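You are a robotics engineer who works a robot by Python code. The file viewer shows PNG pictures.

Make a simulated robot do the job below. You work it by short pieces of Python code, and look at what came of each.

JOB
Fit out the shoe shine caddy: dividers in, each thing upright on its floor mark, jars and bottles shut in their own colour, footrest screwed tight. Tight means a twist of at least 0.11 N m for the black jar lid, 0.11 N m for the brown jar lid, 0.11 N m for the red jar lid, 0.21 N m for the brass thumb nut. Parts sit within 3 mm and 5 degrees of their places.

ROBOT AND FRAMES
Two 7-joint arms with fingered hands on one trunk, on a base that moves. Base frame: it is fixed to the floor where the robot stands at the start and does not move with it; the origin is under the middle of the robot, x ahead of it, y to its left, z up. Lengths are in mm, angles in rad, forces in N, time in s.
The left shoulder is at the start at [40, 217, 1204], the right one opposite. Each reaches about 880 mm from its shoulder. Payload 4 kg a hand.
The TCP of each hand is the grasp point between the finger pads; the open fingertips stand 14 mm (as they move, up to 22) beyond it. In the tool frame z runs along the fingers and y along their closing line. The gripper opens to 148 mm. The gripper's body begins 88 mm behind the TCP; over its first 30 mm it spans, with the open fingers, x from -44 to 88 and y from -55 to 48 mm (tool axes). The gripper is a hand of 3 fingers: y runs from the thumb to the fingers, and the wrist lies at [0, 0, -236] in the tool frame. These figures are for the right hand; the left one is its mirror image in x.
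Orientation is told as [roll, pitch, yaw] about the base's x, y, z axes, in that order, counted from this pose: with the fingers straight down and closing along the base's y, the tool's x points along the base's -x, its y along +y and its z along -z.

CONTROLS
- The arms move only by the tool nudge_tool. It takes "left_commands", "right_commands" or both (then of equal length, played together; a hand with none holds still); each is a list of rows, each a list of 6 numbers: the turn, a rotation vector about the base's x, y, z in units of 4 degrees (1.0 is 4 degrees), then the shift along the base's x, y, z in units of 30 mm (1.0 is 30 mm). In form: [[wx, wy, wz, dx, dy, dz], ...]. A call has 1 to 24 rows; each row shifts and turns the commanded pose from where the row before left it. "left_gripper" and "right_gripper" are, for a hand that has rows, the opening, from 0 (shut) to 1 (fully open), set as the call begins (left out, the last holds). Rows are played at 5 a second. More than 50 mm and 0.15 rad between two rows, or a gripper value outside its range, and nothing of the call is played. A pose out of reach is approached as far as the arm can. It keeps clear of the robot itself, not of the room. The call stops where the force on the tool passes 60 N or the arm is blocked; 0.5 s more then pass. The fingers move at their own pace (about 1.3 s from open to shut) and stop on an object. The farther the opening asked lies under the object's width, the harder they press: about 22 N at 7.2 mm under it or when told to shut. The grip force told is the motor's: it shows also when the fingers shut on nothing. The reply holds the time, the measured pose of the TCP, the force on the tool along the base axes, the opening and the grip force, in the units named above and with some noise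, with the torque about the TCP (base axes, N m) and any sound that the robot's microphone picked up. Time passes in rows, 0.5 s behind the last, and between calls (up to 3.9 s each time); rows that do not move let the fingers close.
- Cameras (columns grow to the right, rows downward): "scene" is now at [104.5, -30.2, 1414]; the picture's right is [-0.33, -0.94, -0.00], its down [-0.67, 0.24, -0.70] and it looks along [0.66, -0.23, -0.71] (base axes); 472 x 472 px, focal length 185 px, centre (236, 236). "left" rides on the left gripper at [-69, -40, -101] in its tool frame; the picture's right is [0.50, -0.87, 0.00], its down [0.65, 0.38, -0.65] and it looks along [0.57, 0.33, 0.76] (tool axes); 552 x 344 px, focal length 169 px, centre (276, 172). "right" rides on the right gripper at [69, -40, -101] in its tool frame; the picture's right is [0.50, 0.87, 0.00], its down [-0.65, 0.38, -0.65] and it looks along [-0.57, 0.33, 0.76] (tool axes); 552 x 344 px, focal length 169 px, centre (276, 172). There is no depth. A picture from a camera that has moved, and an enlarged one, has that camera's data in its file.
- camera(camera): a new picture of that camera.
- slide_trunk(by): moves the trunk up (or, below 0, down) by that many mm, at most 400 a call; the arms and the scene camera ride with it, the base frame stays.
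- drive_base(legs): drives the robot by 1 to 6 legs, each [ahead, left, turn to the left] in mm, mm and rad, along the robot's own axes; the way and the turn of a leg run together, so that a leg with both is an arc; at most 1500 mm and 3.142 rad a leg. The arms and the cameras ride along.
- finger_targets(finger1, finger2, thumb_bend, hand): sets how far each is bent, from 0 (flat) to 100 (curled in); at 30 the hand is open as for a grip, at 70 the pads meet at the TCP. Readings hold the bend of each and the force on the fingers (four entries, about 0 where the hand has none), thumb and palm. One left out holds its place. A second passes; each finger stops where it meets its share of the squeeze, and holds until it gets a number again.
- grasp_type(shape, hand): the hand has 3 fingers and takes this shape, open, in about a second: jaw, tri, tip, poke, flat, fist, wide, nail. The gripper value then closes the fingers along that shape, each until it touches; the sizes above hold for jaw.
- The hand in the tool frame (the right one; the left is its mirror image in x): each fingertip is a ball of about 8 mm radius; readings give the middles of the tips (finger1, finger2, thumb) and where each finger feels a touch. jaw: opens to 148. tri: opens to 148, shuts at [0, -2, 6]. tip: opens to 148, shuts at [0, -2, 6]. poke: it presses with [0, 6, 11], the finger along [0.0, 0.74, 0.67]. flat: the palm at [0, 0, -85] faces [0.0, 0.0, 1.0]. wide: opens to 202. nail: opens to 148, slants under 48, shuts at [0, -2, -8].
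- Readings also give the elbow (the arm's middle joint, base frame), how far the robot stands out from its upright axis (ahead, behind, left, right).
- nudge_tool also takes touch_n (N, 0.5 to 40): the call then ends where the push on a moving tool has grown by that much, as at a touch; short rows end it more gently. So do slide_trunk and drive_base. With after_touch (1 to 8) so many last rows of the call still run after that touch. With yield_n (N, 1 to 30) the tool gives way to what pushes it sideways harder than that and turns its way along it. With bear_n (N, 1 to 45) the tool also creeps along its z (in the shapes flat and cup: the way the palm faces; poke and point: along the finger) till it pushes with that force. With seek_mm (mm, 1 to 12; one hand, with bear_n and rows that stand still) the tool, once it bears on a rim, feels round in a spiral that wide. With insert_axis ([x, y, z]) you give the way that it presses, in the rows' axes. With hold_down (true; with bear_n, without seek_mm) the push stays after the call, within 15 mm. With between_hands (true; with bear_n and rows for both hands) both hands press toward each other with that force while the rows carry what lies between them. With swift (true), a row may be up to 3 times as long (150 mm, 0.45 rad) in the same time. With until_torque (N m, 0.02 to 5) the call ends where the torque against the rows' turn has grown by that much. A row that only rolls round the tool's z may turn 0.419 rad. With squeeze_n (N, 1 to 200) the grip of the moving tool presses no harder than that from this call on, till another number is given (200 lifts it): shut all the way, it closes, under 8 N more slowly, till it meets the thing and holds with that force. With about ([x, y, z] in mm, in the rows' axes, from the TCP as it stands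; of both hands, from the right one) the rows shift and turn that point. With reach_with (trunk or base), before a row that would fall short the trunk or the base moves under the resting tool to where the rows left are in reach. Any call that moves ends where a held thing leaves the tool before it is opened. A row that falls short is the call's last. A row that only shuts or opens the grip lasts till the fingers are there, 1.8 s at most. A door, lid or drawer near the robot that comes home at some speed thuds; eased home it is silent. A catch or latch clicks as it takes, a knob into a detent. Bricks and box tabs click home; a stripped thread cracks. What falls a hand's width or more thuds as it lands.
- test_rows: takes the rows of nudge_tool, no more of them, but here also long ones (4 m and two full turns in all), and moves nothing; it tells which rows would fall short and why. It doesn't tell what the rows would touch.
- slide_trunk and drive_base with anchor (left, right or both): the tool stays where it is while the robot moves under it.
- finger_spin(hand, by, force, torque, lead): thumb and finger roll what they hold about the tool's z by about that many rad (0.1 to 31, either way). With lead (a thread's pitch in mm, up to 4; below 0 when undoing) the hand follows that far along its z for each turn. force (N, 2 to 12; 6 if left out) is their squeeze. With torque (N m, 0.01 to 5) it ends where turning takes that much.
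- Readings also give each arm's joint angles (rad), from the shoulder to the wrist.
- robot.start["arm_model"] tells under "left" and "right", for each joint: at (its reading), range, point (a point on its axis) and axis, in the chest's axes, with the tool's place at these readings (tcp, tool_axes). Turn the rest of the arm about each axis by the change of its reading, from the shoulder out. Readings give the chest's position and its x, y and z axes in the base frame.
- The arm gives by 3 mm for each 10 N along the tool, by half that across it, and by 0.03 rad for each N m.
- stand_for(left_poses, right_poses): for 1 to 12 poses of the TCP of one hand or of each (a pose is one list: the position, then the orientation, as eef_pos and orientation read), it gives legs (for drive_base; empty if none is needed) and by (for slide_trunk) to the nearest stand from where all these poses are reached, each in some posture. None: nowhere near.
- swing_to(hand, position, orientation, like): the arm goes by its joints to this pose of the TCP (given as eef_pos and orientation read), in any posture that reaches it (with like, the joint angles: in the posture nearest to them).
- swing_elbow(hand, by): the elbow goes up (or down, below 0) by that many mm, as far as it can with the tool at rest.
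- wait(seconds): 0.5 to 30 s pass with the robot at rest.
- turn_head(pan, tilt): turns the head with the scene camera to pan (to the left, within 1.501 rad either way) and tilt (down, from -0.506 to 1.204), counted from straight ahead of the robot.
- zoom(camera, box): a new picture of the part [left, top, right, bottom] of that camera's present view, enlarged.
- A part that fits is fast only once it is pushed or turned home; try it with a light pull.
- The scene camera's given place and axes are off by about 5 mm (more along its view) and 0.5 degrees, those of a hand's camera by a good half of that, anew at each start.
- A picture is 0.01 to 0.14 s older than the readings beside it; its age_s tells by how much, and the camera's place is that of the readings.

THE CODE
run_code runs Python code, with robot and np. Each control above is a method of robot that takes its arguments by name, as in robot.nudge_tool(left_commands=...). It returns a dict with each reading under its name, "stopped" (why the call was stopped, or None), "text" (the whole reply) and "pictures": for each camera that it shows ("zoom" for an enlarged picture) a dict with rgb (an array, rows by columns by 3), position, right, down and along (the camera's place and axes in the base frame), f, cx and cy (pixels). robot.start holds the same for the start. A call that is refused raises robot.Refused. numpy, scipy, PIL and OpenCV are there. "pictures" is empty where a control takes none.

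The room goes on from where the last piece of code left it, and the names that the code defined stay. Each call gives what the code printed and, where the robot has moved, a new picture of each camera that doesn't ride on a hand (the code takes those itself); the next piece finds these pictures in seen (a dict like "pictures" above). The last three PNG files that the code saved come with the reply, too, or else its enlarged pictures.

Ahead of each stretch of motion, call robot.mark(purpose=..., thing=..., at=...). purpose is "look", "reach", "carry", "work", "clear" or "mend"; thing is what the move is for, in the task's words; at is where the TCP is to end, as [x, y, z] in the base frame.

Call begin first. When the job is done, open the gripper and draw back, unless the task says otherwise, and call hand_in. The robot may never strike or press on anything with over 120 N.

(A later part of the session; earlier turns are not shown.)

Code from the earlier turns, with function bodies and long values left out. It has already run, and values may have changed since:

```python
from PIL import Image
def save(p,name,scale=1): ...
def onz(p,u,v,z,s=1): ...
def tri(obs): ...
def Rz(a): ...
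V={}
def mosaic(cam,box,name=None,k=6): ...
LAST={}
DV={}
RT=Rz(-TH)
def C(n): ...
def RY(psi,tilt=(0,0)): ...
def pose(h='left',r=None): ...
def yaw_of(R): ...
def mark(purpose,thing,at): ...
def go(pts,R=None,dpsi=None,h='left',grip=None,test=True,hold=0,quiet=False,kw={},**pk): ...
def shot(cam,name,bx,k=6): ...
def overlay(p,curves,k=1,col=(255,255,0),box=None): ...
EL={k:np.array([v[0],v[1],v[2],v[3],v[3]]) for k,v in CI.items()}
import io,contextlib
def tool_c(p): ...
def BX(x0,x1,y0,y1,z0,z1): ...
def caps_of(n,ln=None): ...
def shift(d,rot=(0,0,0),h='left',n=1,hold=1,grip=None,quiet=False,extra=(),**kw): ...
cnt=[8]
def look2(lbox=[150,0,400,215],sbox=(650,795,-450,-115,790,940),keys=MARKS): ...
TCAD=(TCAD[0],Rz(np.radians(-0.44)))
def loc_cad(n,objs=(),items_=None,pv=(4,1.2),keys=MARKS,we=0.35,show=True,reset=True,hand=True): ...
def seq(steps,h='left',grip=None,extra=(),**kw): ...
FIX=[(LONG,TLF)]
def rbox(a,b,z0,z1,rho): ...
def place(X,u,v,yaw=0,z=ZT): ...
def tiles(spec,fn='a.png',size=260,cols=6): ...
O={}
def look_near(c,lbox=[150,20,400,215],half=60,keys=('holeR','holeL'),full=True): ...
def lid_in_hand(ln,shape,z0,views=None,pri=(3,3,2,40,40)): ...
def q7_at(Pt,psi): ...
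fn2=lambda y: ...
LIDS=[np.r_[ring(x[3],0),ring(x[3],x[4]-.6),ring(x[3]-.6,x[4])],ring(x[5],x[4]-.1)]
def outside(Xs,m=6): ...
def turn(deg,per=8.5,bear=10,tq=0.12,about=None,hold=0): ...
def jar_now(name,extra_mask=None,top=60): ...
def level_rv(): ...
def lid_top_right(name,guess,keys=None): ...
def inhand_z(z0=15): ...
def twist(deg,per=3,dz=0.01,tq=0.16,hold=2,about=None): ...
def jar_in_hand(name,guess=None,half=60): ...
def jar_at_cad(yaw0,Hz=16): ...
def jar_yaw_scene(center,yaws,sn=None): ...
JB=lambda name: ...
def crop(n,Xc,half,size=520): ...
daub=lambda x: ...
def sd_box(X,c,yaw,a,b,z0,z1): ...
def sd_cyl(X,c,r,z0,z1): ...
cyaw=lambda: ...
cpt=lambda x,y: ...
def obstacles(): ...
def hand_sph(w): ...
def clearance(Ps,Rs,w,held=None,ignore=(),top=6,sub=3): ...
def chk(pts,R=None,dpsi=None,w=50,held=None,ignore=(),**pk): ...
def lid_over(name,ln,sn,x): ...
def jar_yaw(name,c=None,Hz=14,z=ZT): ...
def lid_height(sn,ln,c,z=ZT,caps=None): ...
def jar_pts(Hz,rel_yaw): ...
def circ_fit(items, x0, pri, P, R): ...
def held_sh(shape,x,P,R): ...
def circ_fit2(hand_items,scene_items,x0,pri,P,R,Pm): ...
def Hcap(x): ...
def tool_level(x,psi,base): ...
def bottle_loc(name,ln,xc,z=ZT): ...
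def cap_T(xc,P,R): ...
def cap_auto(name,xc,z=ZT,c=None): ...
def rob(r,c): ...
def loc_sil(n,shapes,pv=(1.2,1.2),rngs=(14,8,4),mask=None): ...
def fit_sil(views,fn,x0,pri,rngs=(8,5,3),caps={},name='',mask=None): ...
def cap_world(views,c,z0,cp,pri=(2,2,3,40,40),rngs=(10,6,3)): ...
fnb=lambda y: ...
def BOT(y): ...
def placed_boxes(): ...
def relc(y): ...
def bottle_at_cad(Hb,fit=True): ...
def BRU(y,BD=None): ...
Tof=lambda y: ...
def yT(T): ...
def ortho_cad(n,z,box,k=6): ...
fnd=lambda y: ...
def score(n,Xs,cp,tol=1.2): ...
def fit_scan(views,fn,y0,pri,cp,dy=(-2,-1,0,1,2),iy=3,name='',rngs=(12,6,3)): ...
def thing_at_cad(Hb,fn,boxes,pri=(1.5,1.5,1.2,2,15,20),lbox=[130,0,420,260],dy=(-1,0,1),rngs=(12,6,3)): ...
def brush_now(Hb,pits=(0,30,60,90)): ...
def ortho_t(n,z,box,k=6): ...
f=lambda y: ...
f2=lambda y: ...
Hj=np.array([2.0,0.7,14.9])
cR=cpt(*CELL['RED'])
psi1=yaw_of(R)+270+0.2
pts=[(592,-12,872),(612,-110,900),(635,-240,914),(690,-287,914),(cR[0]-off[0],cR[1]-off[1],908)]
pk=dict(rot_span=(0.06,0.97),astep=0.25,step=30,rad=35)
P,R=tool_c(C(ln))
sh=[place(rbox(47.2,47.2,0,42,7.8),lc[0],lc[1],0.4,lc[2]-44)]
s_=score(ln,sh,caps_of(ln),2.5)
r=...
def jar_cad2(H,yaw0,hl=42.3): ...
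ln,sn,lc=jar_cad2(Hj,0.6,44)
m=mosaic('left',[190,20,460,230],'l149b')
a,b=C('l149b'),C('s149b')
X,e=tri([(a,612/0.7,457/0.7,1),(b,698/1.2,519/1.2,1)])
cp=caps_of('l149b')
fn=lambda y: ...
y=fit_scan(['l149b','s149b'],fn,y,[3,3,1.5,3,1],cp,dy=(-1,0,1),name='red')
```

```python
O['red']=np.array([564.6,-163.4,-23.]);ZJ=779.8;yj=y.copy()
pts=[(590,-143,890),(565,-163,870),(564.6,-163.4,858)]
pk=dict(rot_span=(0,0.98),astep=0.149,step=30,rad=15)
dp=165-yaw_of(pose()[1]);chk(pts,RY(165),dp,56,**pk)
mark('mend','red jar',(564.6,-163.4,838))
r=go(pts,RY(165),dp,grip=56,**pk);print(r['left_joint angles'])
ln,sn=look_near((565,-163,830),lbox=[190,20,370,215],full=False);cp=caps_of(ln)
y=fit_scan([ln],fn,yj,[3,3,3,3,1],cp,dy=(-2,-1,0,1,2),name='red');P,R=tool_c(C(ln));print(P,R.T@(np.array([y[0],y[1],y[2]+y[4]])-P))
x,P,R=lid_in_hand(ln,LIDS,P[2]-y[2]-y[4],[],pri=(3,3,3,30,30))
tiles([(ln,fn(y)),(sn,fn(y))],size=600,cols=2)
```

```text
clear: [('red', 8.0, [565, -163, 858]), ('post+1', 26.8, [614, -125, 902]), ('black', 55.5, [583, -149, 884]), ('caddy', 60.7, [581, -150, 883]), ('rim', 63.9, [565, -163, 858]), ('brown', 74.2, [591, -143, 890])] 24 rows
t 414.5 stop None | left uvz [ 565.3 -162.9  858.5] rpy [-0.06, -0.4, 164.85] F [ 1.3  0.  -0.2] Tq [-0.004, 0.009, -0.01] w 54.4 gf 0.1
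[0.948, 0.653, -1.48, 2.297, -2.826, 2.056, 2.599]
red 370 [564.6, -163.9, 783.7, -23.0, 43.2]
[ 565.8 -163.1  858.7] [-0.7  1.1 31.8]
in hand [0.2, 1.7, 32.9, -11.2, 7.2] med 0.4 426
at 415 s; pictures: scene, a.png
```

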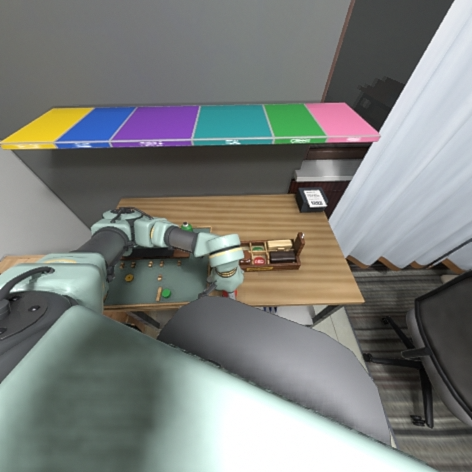

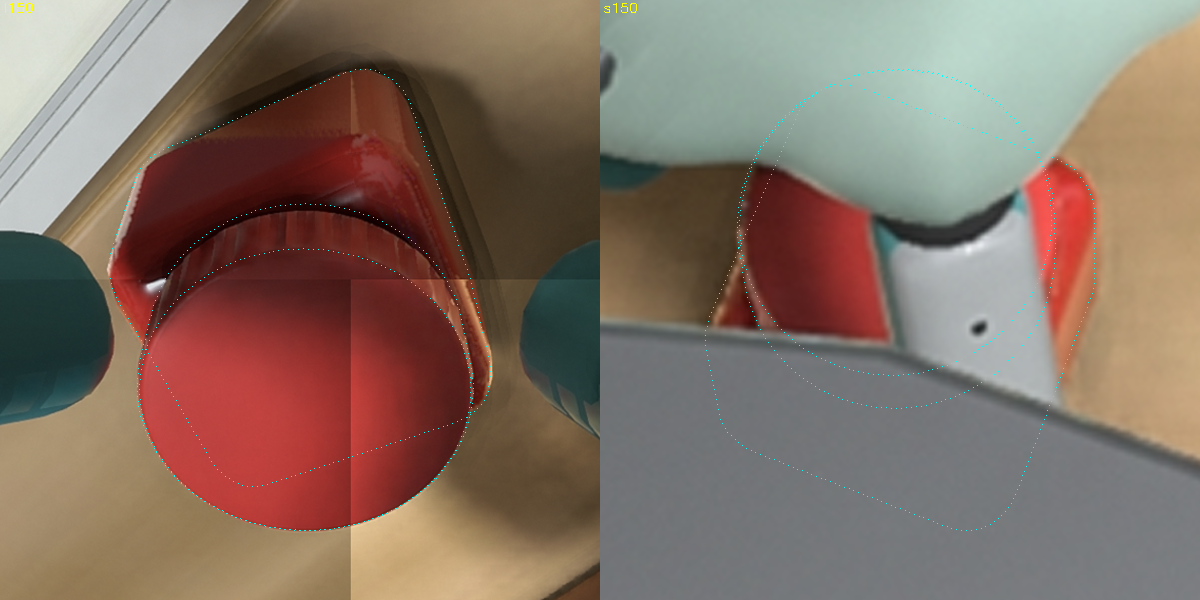

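```python
d=R@[-0.2,1.2,0]
r=seq([(d[0],d[1],-6),(0,0,-7),(0,0,-3.5),(0,0,-2.2)],touch_n=2.5,extra=('left_touch',))
def inhand(z0=15):
    cnt[0]+=1;ln='l%d'%cnt[0];m=mosaic('left',[215,80,340,200],ln);m['state']=dict(LAST);x,P,R=lid_in_hand(ln,LIDS,z0,[],pri=(3,3,3,20,20));return x
x=inhand(14)
```

```text
t 415.9 stop None | left uvz [ 565.  -164.5  838. ] rpy [-0.06, -0.4, 164.74] F [-0.2  0.1  0.8] Tq [0.035, -0.007, -0.05] w 54.4 gf 0.1
    left_touch None
in hand [0.4, 0.7, 13.9, -13.5, 8.1] med 0.42 391
at 416 s; pictures: scene, a.png
```

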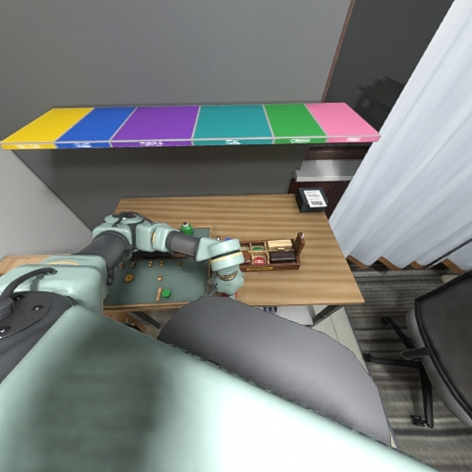

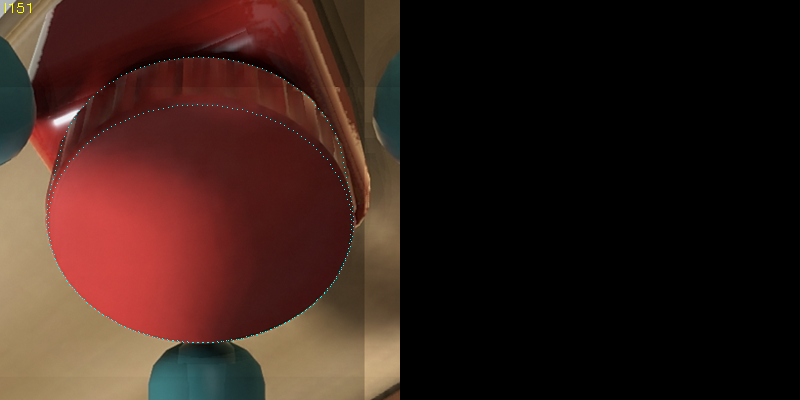

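```python
r=shift((0,0,0),hold=1,grip=0,squeeze_n=22,extra=('left_fingertips','left_touch'))
x=inhand(14)
mark('carry','red jar',(702.8,-288,863))
r=seq([(0,0,2),(0.5,0,3),(1,0,3),(0,0,0),(0,0,0),(0,0,0)],extra=('left_mean force','left_fingertips','left_touch'))
x=inhand(14)
```

```text
t 417.4 stop None | left uvz [ 564.8 -164.6  837.5] rpy [-0.06, -0.4, 164.74] F [-0.4  0.5  1.1] Tq [-0.001, -0.022, -0.01] w 39.9 gf 15.9
    left_fingertips [[-23.9, 13.0, 5.9], [24.4, 13.8, 5.9], [-0.5, -26.1, 4.9]]
    left_touch [[-18.9, 11.0, 5.2], [19.9, 11.6, 5.3], [1.1, -21.1, 4.2]]
in hand [0.1, 0.5, 11.3, 12.0, -18.2] med 0.34 274
t 418.8 stop None | left uvz [ 567.2 -163.5  846.4] rpy [-0.06, -0.4, 164.85] F [ 0.2  0.1 -0.8] Tq [-0.028, -0.012, 0.01] w 39.7 gf 22.1
    left_mean force [0.21, -0.12, -1.2]
    left_fingertips [[-22.7, 13.1, 4.9], [23.7, 13.8, 4.3], [-0.5, -26.1, 4.9]]
    left_touch [[-19.2, 10.9, 4.8], [20.3, 11.1, 4.7], [1.0, -21.1, 6.0]]
in hand [0.1, 0.5, 11.1, 7.6, -23.1] med 0.35 259
at 419 s; pictures: scene, a.png
```

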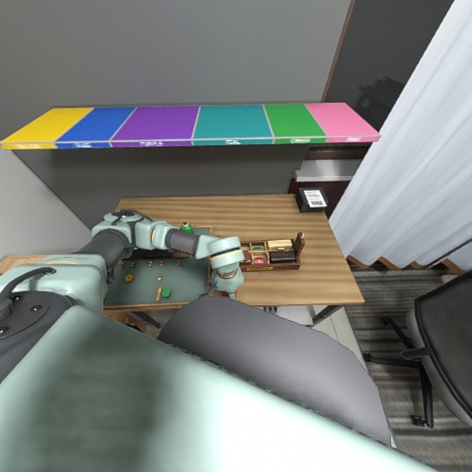

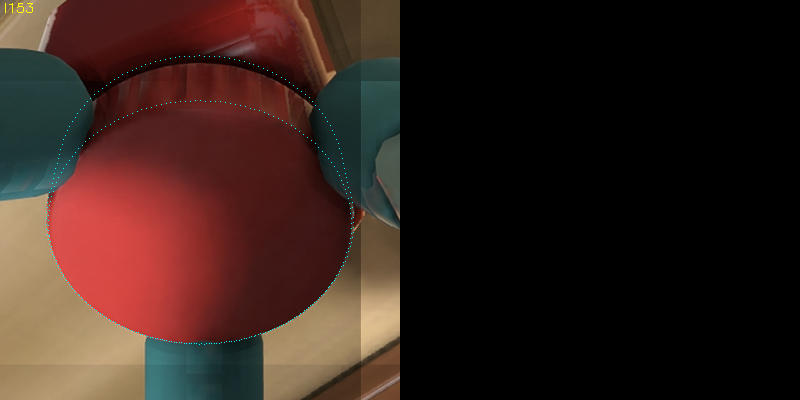

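```python
Hj=np.array([0.2,0.7,12.4]);P,R=pose();held=(jar_pts(14,-23))@R
psi1=yaw_of(R)+23.6;off=RY(psi1)@[*Hj[:2],0]
pts=[(580,-180,890),(635,-262,910),(690,-288,911),(cR[0]-off[0],cR[1]-off[1],906)]
pk=dict(rot_span=(0.1,0.95),astep=0.12,step=25,rad=35)
chk(pts,RY(psi1),None,41,held=held,ignore=('red',),**pk)
r=go(pts,RY(psi1),hold=1,**pk);print(r['left_joint angles'])
ln,sn,lc=jar_cad2(Hj,0.6,44)
```

```text
clear: [('brown', 12.7, [670, -278, 911]), ('tabs', 12.8, [703, -287, 906]), ('dark', 19.5, [703, -287, 906]), ('caddy', 23.0, [703, -287, 906]), ('pale', 27.1, [703, -287, 906]), ('rim', 46.6, [567, -163, 846])] 11 rows
t 421.7 stop None | left uvz [ 700.1 -288.4  904.8] rpy [-0.06, 0.4, -171.72] F [ 0.2 -0.3 -1.5] Tq [-0.001, -0.022, 0.03] w 39.9 gf 21.5
[1.126, 0.37, -1.297, 1.679, -2.709, 2.112, 2.606]
no features
l154 [(12, 0.09), (226, 0.9)] [ 4.4 -1.5  1.5  0.5  0.2 -0.6] sd [2.4 2.1 1.1 0.5 0.6 0.2]
lid in caddy [-26.2  -6.7  97.1] tool [ 700.6 -289.5  905.9] -171.75358844033082
at 422 s; pictures: scene, a.png
```

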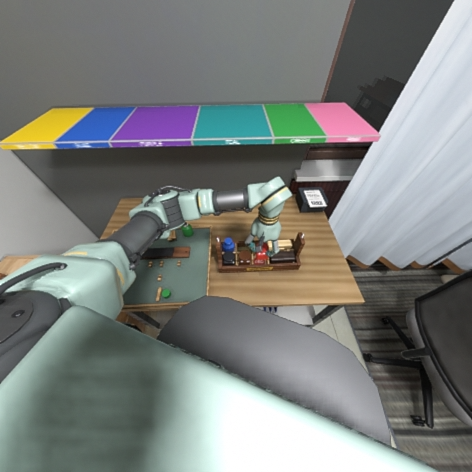

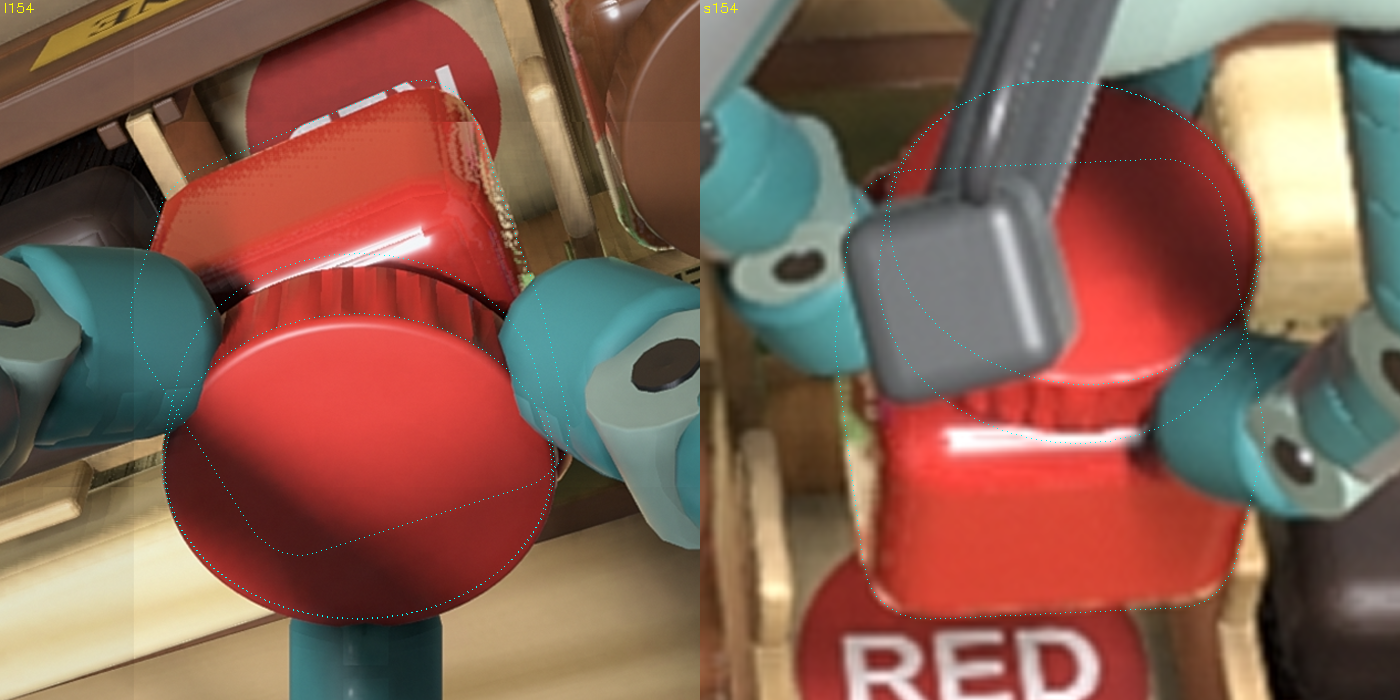

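```python
r=seq([(1.3,1.8,-4),(0,0,-8),(0,0,-8),(0,0,-8),(0,0,-7),(0,0,-5),(0,0,-2.5)],touch_n=4)
assert not r['stopped']
mark('work','red jar lid',(702.8,-288,862))
ab=pose()[1]@[0.2,0.6,0]
r=twist(-187,per=8.5,dz=0.0,tq=0.12,about=ab)
ln,sn=look2();a=overlay(C(ln),[],0.5);b=overlay(C(sn),[],a.shape[0]/V[sn]['rgb'].shape[0]);h=min(len(a),len(b));Image.fromarray(np.hstack([a[:h],b[:h]])).save('b.png')
x=inhand(12.5)
```

```text
t 423.9 stop None | left uvz [ 703.5 -285.8  864.8] rpy [-0.06, 0.4, -171.72] F [ 0.3  1.2 -1.3] Tq [-0.032, -0.003, -0.01] w 39.9 gf 21.7
t 427.6 stop stopped in row 11 (left hand): the torque grew by the amount asked; the commanded pose is now the measured one | left uvz [ 704.5 -286.   863.4] rpy [0.0, 0.52, 108.99] F [ 0.  -1.6 -0.5] Tq [-0.066, 0.026, 0.04] w 39.9 gf 22.3
   turned -79.3 q7 1.482 ff [21.1, 28.2, 0.0, 0.0, 19.4, 0.0] None [[-19.7, 11.7, 6.2], [20.9, 11.8, 5.5], [1.3, -21.3, 4.3]]
no features
in hand [1.3, 1.3, 11.9, 0.5, 7.7] med 0.33 324
at 428 s; pictures: scene, b.png, a.png
```

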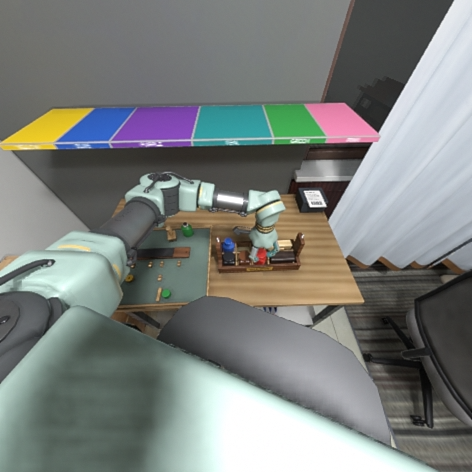

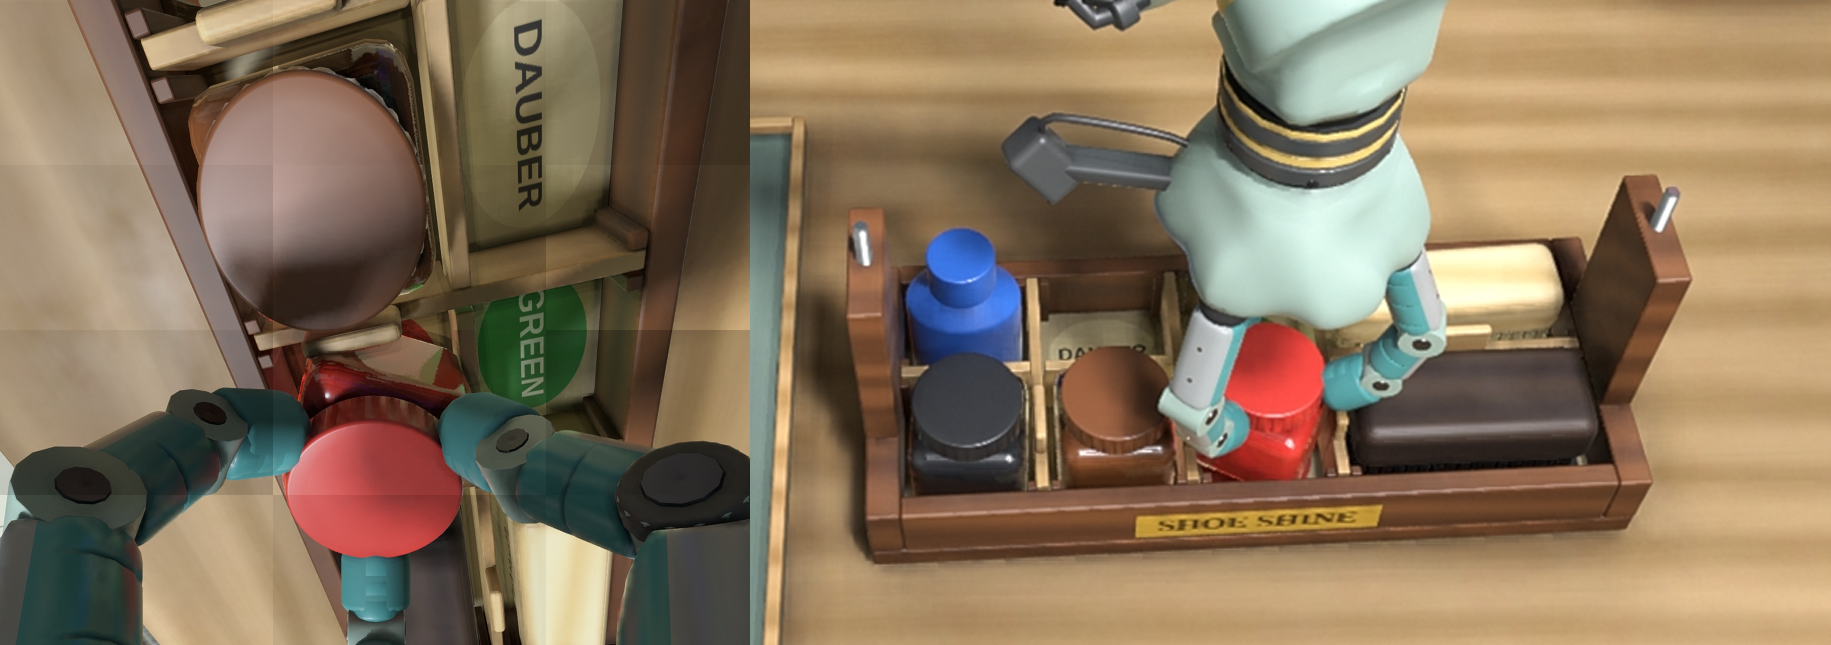

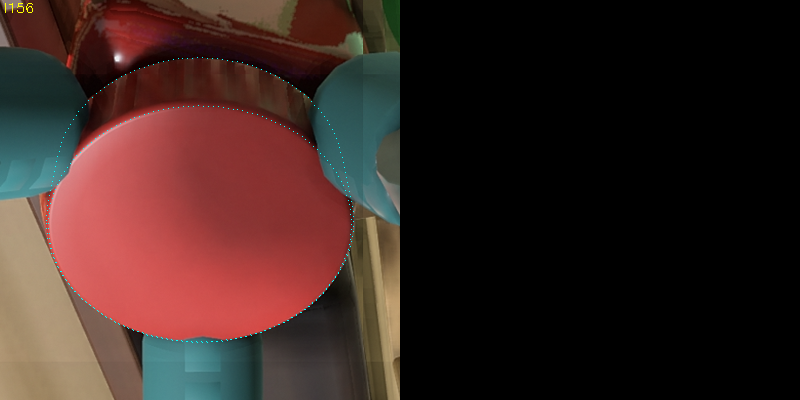

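```python
mark('mend','red jar lid',(703,-287,856))
ab=pose()[1]@[1.2,1.2,0]
r=twist(-19,per=5,dz=0.15,tq=0.3,hold=0,about=ab)
r=seq([(0,0,-2),(0,0,-2),(0,0,-1.5),(0,0,-1.5),(0,0,-1),(0,0,-1),(0,0,-1)],touch_n=3,extra=('left_touch','left_finger forces'))
ln,sn,lc=jar_cad2(np.array([1.2,1.2,12]),-28,43.5)
```

```text
t 428.9 stop None | left uvz [ 703.7 -286.9  862.1] rpy [0.52, 0.23, 90.37] F [-2.   0.2  5.1] Tq [0.213, 0.113, 0.27] w 39.3 gf 22.1
   turned -18.6 q7 1.178 ff [23.7, 18.9, 0.1, 0.0, 22.1, 0.0] None [[-22.2, 14.1, 12.3], [17.8, 12.1, 3.8], [-0.3, -21.9, 6.3]]
t 430.0 stop stopped in row 3 (left hand): the force on the tool changed by as much as was asked; the commanded pose now lies on the row's line, as far along as the tool got | left uvz [ 702.4 -288.2  861.8] rpy [0.57, 0.4, 90.37] F [-3.3 -2.5  0. ] Tq [0.045, -0.003, 0.37] w 39.7 gf 21.8
    left_touch [[-22.9, 14.7, 13.9], [16.8, 11.8, 3.4], [0.5, -23.7, 6.1]]
    left_finger forces [23.8, 17.1, 0.0, 0.1, 23.6, 0.0]
no features
l157 [(46, 0.12), (131, 1.56)] [ 0.2  9.2  9.7 -2.  -0.3  0.1] sd [1.1 2.  1.7 0.4 0.2 0.1]
lid in caddy [-26.4  -5.4  52.9] tool [ 701.9 -287.5  861.3] 90.3102713289239
at 430 s; pictures: scene, a.png
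```

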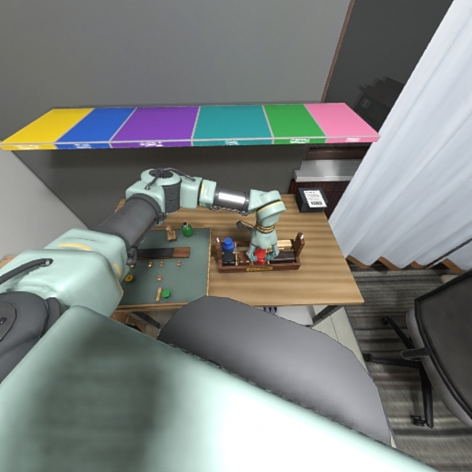

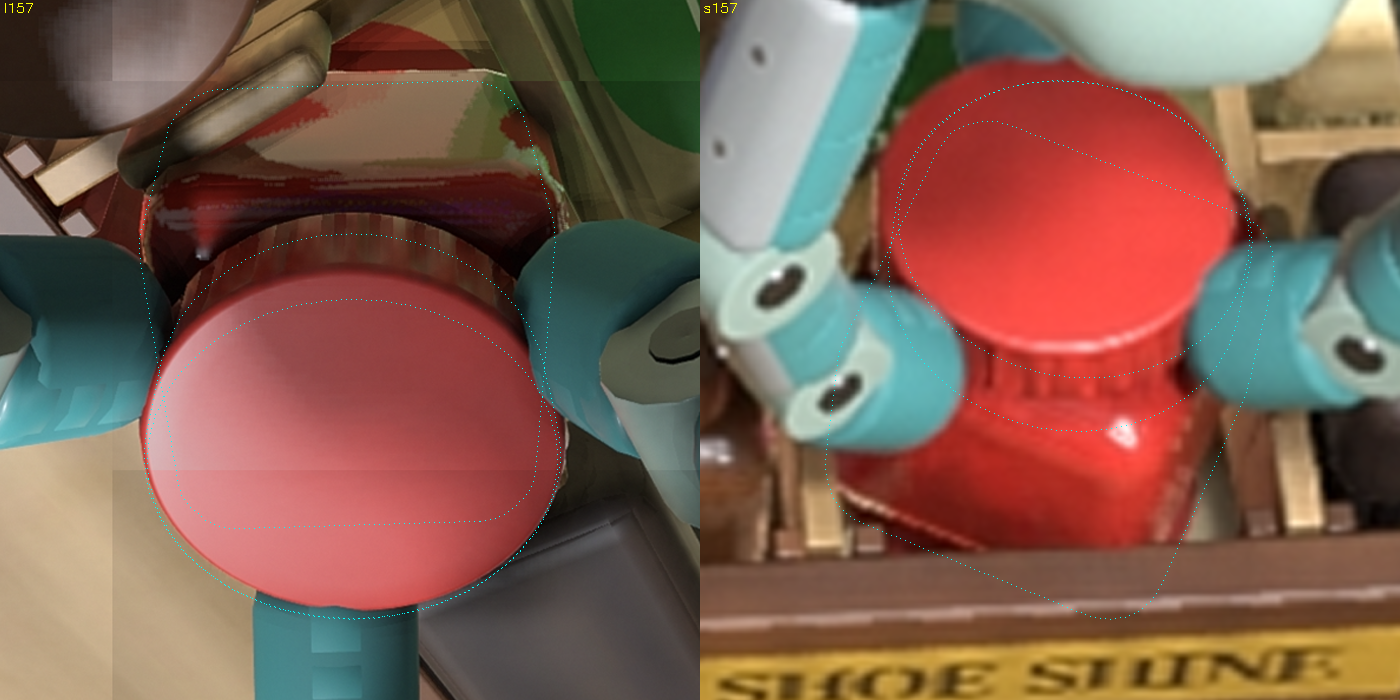

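```python
r=seq([(0.6,0.4,0,0,0,2.5),(0.6,0.4,0,0,0,2.5),(0,0,0),(0,0,0)],extra=('left_touch','left_finger forces'))
r=seq([(0,0,-2),(0,0,-2),(0,0,-1.5),(0,0,-1.5),(0,0,-1),(0,0,-1),(0,0,-1),(0,0,-1)],touch_n=3,extra=('left_touch','left_finger forces'))
ln,sn,lc=jar_cad2(np.array([1.2,1.2,11]),-25,43.5)
```

```text
t 431.3 stop None | left uvz [ 702.6 -288.5  861.9] rpy [0.29, 0.57, 95.01] F [-4.6 -5.   0.5] Tq [0.093, 0.062, 0.21] w 39.6 gf 22.1
    left_touch [[-24.4, 12.1, 12.7], [15.5, 12.7, 2.4], [-0.7, -23.5, 7.4]]
    left_finger forces [24.6, 14.8, 0.0, 0.0, 23.4, 0.0]
t 432.5 stop stopped in row 3 (left hand): the force on the tool changed by as much as was asked; the commanded pose now lies on the row's line, as far along as the tool got | left uvz [ 702.1 -288.7  861.9] rpy [0.29, 0.4, 95.18] F [-3.  -0.8  1.7] Tq [0.046, -0.057, 0.2] w 39.6 gf 22.4
    left_touch [[-24.4, 11.0, 12.7], [16.3, 12.5, 3.7], [-1.3, -24.5, 7.9]]
    left_finger forces [22.6, 13.9, 0.1, 0.0, 24.5, 0.0]
no features
l158 [(56, 0.07), (139, 1.05), (26, 0.13)] [-0.3 -1.  -0.5  0.6  0.3  0.8] sd [1.  1.1 0.9 0.2 0.2 0.1]
lid in caddy [-25.8  -6.4  55. ] tool [ 702.4 -288.5  862.4] 95.16829270953569
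at 433 s; pictures: scene, a.png
```

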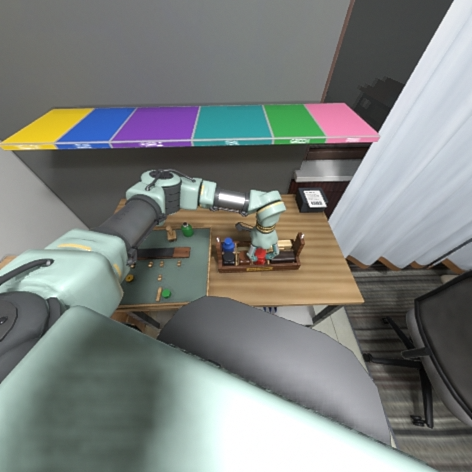

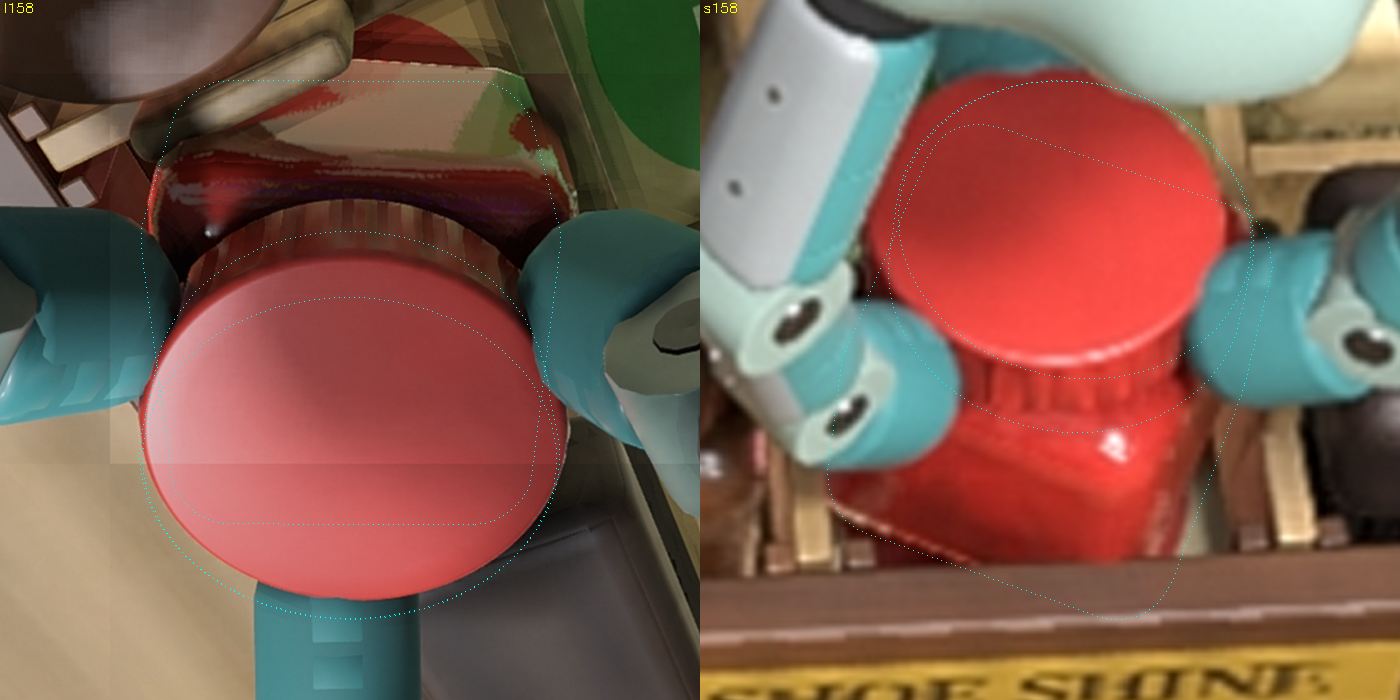

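```python
r=seq([(0.4,0.6,0.3,0,0,4),(0.3,0.6,0,0,0,4),(0,0.4,0,0,0,4),(0,0,0),(0,0,0)],extra=('left_touch','left_finger forces'))
r=seq([(0,0,-2),(0,0,-2),(0,0,-1.5),(0,0,-1.5),(0,0,-1),(0,0,-1),(0,0,-1),(0,0,-1)],touch_n=3,extra=('left_touch','left_finger forces'))
ln,sn,lc=jar_cad2(np.array([1.2,1.2,11]),-15,43.5)
```

```text
t 433.8 stop None | left uvz [ 703.2 -287.8  862.6] rpy [0.52, 0.63, 106.47] F [-1.6 -4.7 -0.3] Tq [-0.056, 0.03, -0.07] w 39.7 gf 22.3
    left_touch [[-24.4, 7.4, 9.5], [17.1, 10.3, 5.8], [-0.9, -25.8, 5.3]]
    left_finger forces [20.2, 13.2, 0.0, 0.0, 29.2, 0.0]
t 435.4 stop stopped in row 6 (left hand): the force on the tool changed by as much as was asked; the commanded pose now lies on the row's line, as far along as the tool got | left uvz [ 701.8 -287.1  858.1] rpy [0.92, 0.46, 106.41] F [-1.3 -2.1 -1.3] Tq [-0.045, 0.079, 0.03] w 40.5 gf 21.8
    left_touch [[-22.7, 7.8, 10.4], [18.6, 8.7, 4.9], [0.4, -25.7, 5.7]]
    left_finger forces [19.6, 13.3, 0.0, 0.0, 28.9, 0.1]
no features
l159 [(42, 0.18), (170, 0.99), (21, 0.22)] [ 4.8  7.9  8.5 -2.5  0.9  1.5] sd [1.6 1.9 1.9 0.4 0.2 0.2]
lid in caddy [-26.7  -5.6  49.2] tool [ 701.3 -287.5  856.7] 106.39397312310106
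at 435 s; pictures: scene, a.png
```

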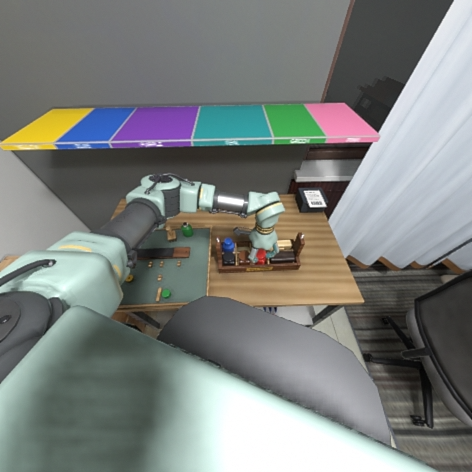

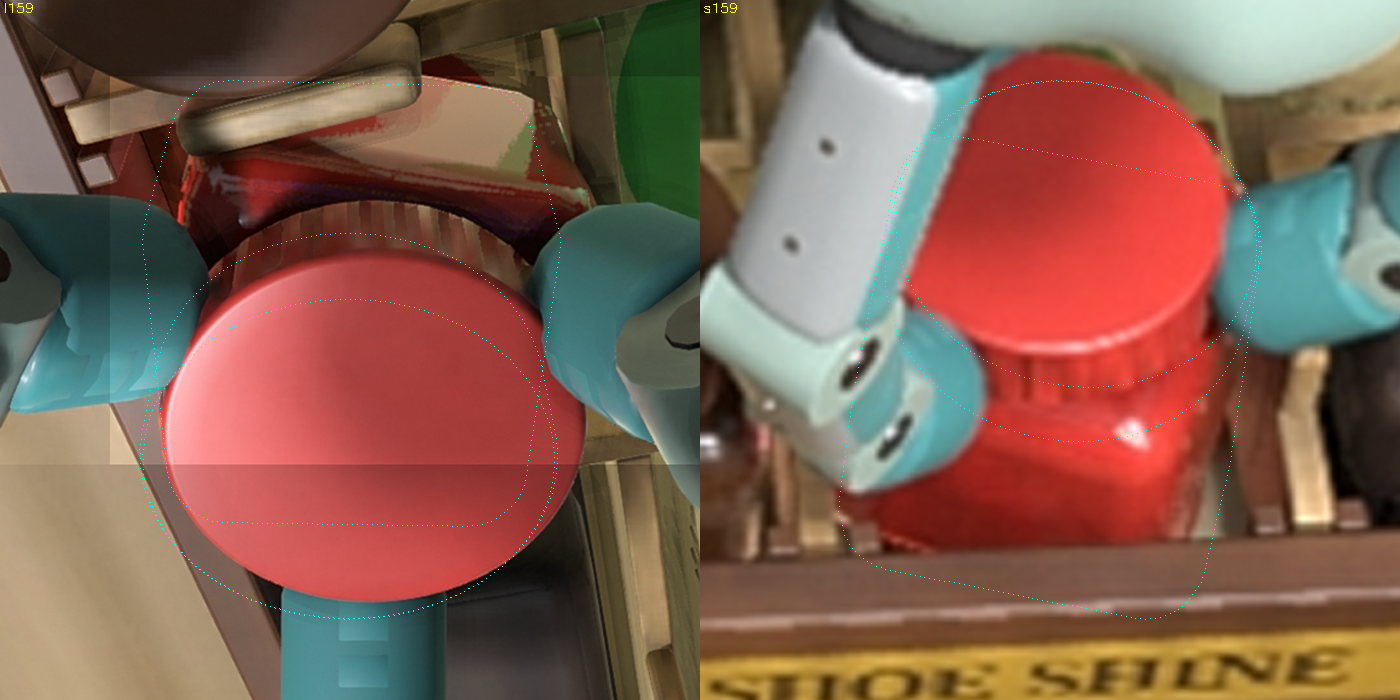

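```python
r=shift((0.5,0.5,0.5),hold=1,grip=52,extra=('left_touch','left_finger forces'))
ln,sn=look2();loc_cad(ln,[JB('RED')]+placed_boxes()+FIX,pv=(1.2,1.2),keys=['GREEN']);cp=caps_of(ln)
fnj=lambda y:[place(rbox(47.2,47.2,0,42,7.8),y[0],y[1],y[3],y[2])]+[Z+[y[0],y[1],y[2]+y[4]] for Z in LIDS]
x,P,R=lid_in_hand(ln,LIDS,18,[],pri=(4,4,4,40,40));lc=P+R@x[:3];print('lid',TCAD[1].T@(lc-TCAD[0]))
y=np.array([lc[0],lc[1],lc[2]-43.6,-24,43.6]);tiles([(ln,fnj(y)),(sn,fnj(y))],size=700,cols=2)
```

```text
t 437.1 stop None | left uvz [ 704.5 -285.2  859. ] rpy [0.4, 0.63, 106.92] F [-0.3 -0.2 -0.5] Tq [-0.011, -0.026, 0.01] w 49.0 gf 0.1
    left_touch [None, [19.4, 10.9, 7.0], None]
    left_finger forces [0.0, 0.3, 0.0, 0.0, 0.1, 0.1]
no features
l160 [(52, 0.15), (183, 0.98)] [ 3.7  9.1  6.7 -2.  -0.1  0.5] sd [1.7 2.3 2.1 0.5 0.2 0.2]
in hand [1.6, 0.9, 19.6, 6.6, -6.1] med 0.3 416
lid [-23.5  -4.3  42.8]
at 437 s; pictures: scene, a.png
```

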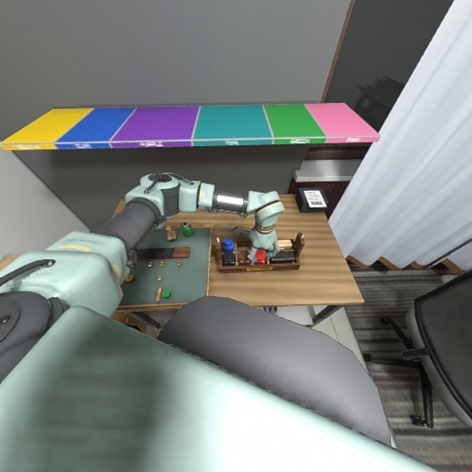

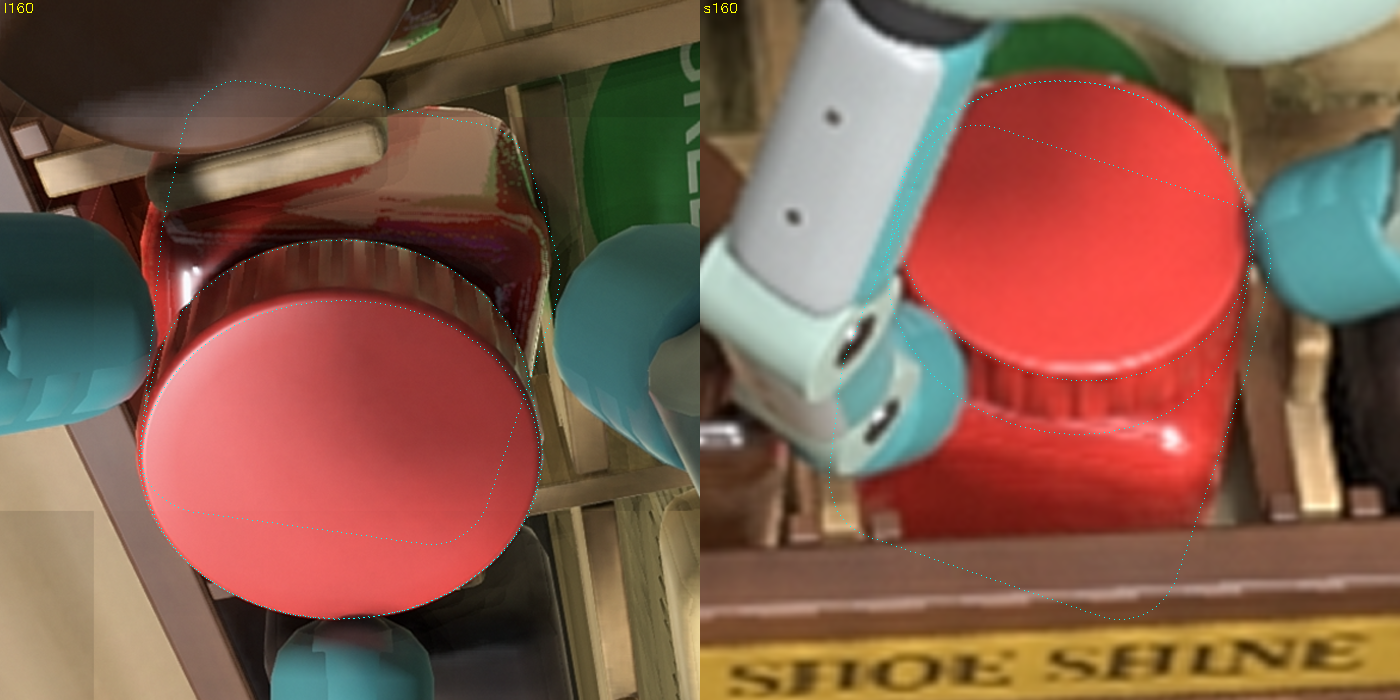

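```python
d=R@[1.0,0.4,0]
r=seq([(d[0],d[1],-1.8),(0,0,-1.4)],touch_n=2.5,extra=('left_touch',))
x=inhand(16.3)
r=shift((0,0,0),hold=2,grip=0,squeeze_n=22,extra=('left_fingertips','left_touch'))
x=inhand(15.5)
```

```text
t 437.9 stop None | left uvz [ 705.2 -285.2  856.1] rpy [0.4, 0.63, 106.92] F [ 0.4 -0.8  0.6] Tq [-0.008, 0.018, -0.01] w 49.7 gf 0.1
    left_touch [None, [21.8, 12.6, 5.7], None]
in hand [1.2, 1.2, 18.1, -6.9, 10.8] med 0.32 411
t 439.3 stop None | left uvz [ 705.4 -284.9  856.8] rpy [0.4, 0.63, 106.92] F [ 0.6  0.1 -0.2] Tq [0.005, 0.013, 0.02] w 40.4 gf 22.1
    left_fingertips [[-21.3, 12.0, 5.6], [26.3, 15.3, 5.3], [0.6, -23.9, 5.2]]
    left_touch [[-17.2, 10.5, 5.0], [21.7, 12.5, 5.5], [-0.5, -20.6, 4.9]]
in hand [0.2, -0.5, 13.9, 45.3, -49.3] med 0.52 229
at 439 s; pictures: scene, a.png
```

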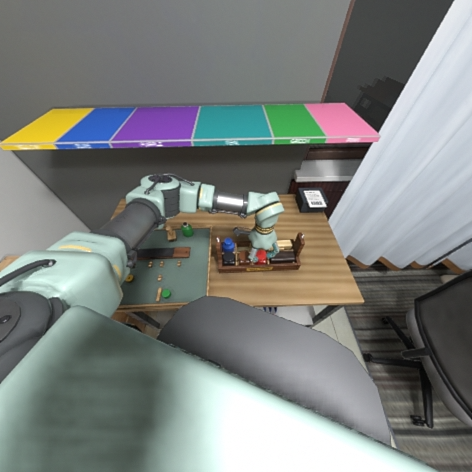

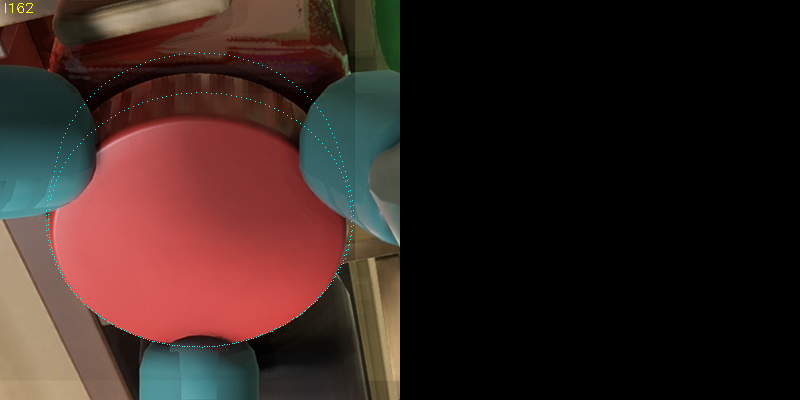

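```python
r=shift((0,0,0),hold=0,grip=50,quiet=True);assert r['left_finger_force']<2
d=R@[0.8,0.4,0]
r=seq([(d[0],d[1],-0.8,0,0,-7),(0,0,-1.0,0,0,-7),(0,0,-0.8)],extra=('left_touch','left_finger forces'))
x=inhand(16)
```

```text
t 441.5 stop None | left uvz [ 706.1 -287.1  854.7] rpy [0.29, 0.4, 93.12] F [-0.4 -0.3  0.9] Tq [0.011, 0.026, 0.0] w 50.6 gf 0.1
    left_touch None
    left_finger forces [0.1, 0.0, 0.1, 0.1, 0.1, 0.0]
in hand [0.6, -0.5, 13.8, 57.6, -61.5] med 0.87 365
at 442 s; pictures: scene, a.png
```

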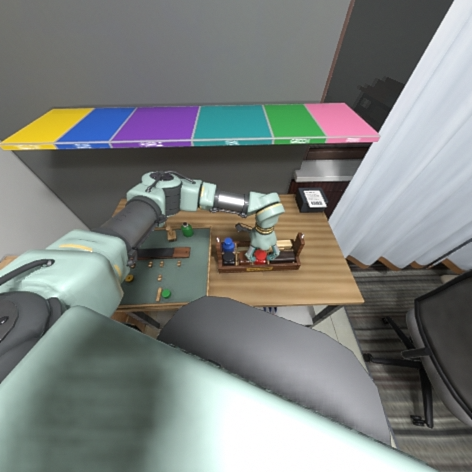

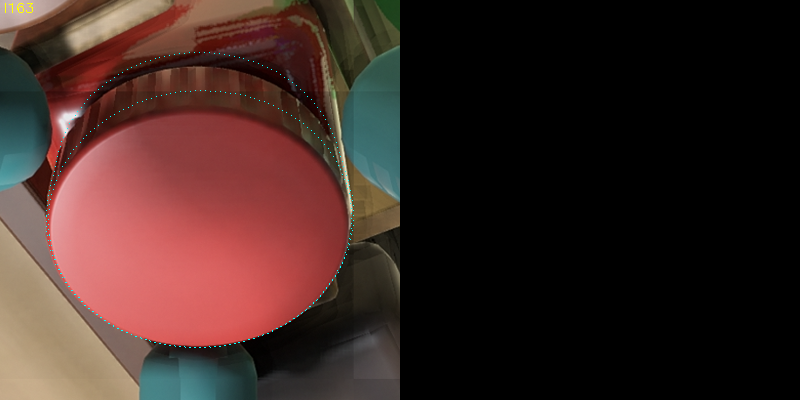

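```python
def lid_fit(ln,z0=15,tilt=(3,3),shape=None):
    shape=shape or LIDS;P,R=tool_c(C(ln));cp=caps_of(ln);fn=lambda x:held_sh(shape,x,P,R);best=None
    for dz in(-2,0,2):
      for dx,dy in((0,0),(1,1.7),(-1,-1.7),(1.5,0),(0,1.7)):
        with contextlib.redirect_stdout(io.StringIO()): x=fit_sil([ln],fn,[.5+dx,.5+dy,z0+dz,0,0],[2,2,2,*tilt],rngs=(8,4),caps={ln:cp})
        s=score(ln,fn(x),cp,1.5)
        if best is None or s>best[0]: best=(s,x)
    x=best[1];print('in hand',best[0],x);tiles([(ln,fn(x))],size=450,cols=1);return x
def inhand(z0=15,tilt=(3,3)):
    cnt[0]+=1;ln='l%d'%cnt[0];m=mosaic('left',[215,80,340,200],ln);m['state']=dict(LAST);return lid_fit(ln,z0,tilt)
lid_fit('l162',17);x=lid_fit('l163',15.5)
```

```text
in hand 265 [  3.4   1.4  16.9  10.4 -15.1]
in hand 351 [ 2.   0.4 14.9  6.9 -9.9]
at 442 s; pictures: a.png
```

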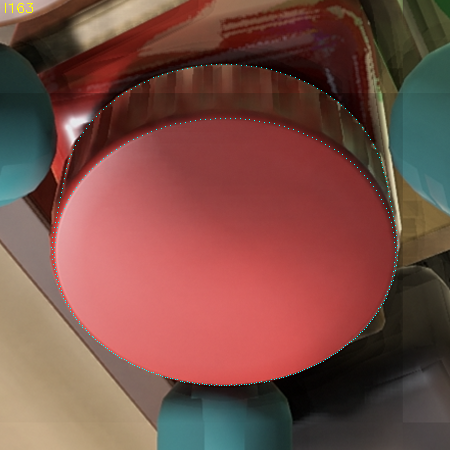

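```python
d=pose()[1]@[1.2,0,0]
r=shift((d[0],d[1],0.4),hold=2,grip=0,squeeze_n=22,extra=('left_fingertips','left_touch'))
x=inhand(14.5)
r=seq([(0,0,2),(0,0,3),(0,0,3.5),(0,0,0)],extra=('left_touch',))
x=inhand(14.5,(8,8))
```

```text
t 442.5 stop None | left uvz [ 704.6 -287.4  853. ] rpy [0.4, 0.4, 93.29] F [ 0.  -0.3  0.1] Tq [0.025, 0.043, 0.0] w 41.6 gf 21.7
    left_fingertips [[-22.4, 13.9, 4.9], [24.5, 14.3, 5.4], [0.9, -26.4, 4.5]]
    left_touch [[-20.2, 11.6, 4.9], [20.4, 11.6, 5.4], [0.6, -22.2, 3.6]]
in hand 276 [ 1.1  0.4 14.4  7.2 -7.2]
t 443.9 stop None | left uvz [ 704.5 -288.   860.7] rpy [0.52, 0.4, 93.29] F [-0.9 -0.1 -1.4] Tq [-0.006, 0.117, 0.04] w 41.1 gf 22.3
    left_touch [[-19.4, 10.5, 4.8], [20.5, 11.2, 4.9], [-0.7, -22.3, 3.8]]
in hand 279 [  1.    0.   13.3  24.7 -10.5]
at 444 s; pictures: scene, a.png
```

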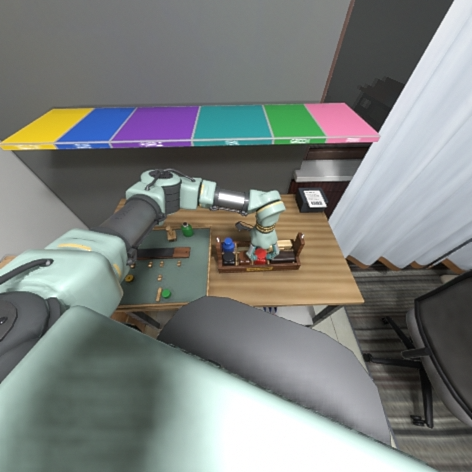

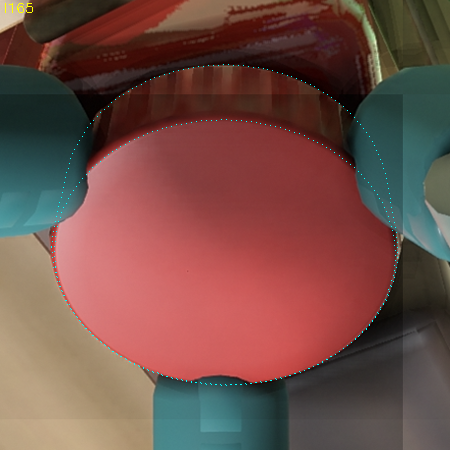

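```python
mark('work','red jar lid',(704,-288,862))
ab=pose()[1]@[1.0,0.3,0]
r=twist(-143,per=6.5,dz=-0.008,tq=0.12,about=ab)
x=inhand(14,(8,8))
```

```text
t 448.9 stop None | left uvz [ 704.9 -288.9  864.6] rpy [0.23, 0.92, -50.07] F [-0.7  3.3 -1.6] Tq [0.075, -0.022, 0.04] w 41.1 gf 21.9
   turned -143.4 q7 -1.112 ff [19.0, 20.8, 0.1, 0.0, 20.3, 0.1] [0.49, 3.22, -1.92] [[-19.8, 10.1, 5.3], [20.1, 11.1, 4.2], [0.4, -22.4, 4.5]]
in hand 228 [ 0.9 -0.3 12.8 29.1  2.8]
at 449 s; pictures: scene, a.png
```

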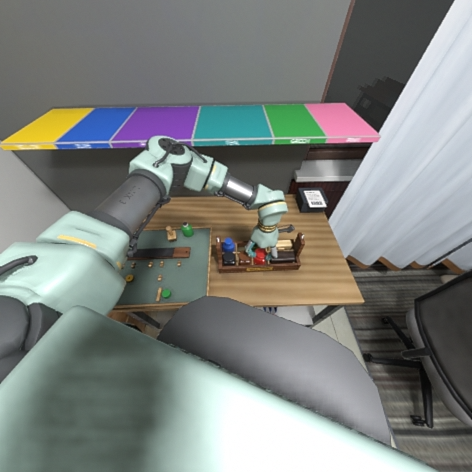

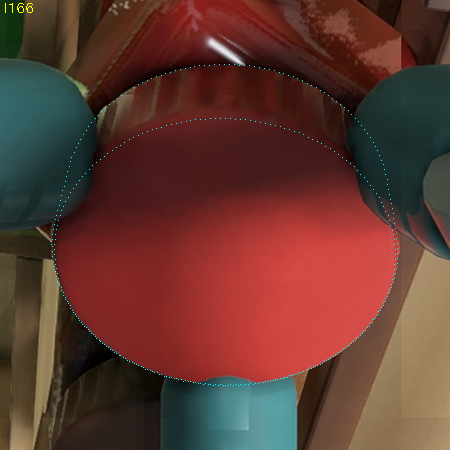

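```python
lv=level_rv()*0.6;ab=[float(a) for a in RT.T@(pose()[1]@[0.9,0,0])]
psi0=yaw_of(pose()[1])
r=seq([(0,0.7,-0.3,lv[0],lv[1],-2)]+[(0,0,-0.02,0,0,-3.5)]*21+[(0,0,0)]*2,until_torque=0.15,about=ab,extra=('left_touch','left_finger forces','left_joint angles'))
print(yaw_of(pose()[1])-psi0)
```

```text
t 450.6 stop stopped in row 6 (left hand): the torque grew by the amount asked; the commanded pose is now the measured one | left uvz [ 703.5 -288.7  863.7] rpy [0.17, 0.34, -64.51] F [-1.9  1.1 -2.2] Tq [0.046, 0.02, 0.1] w 41.0 gf 22.7
    left_touch [[-20.5, 9.7, 4.8], [20.7, 11.2, 5.1], [2.1, -25.7, 9.5]]
    left_finger forces [20.0, 20.0, 0.1, 0.0, 19.8, 0.1]
    left_joint angles [1.541, 0.297, -2.07, 1.595, -1.969, 1.258, -1.333]
-14.438536437296726
at 451 s; pictures: scene
```

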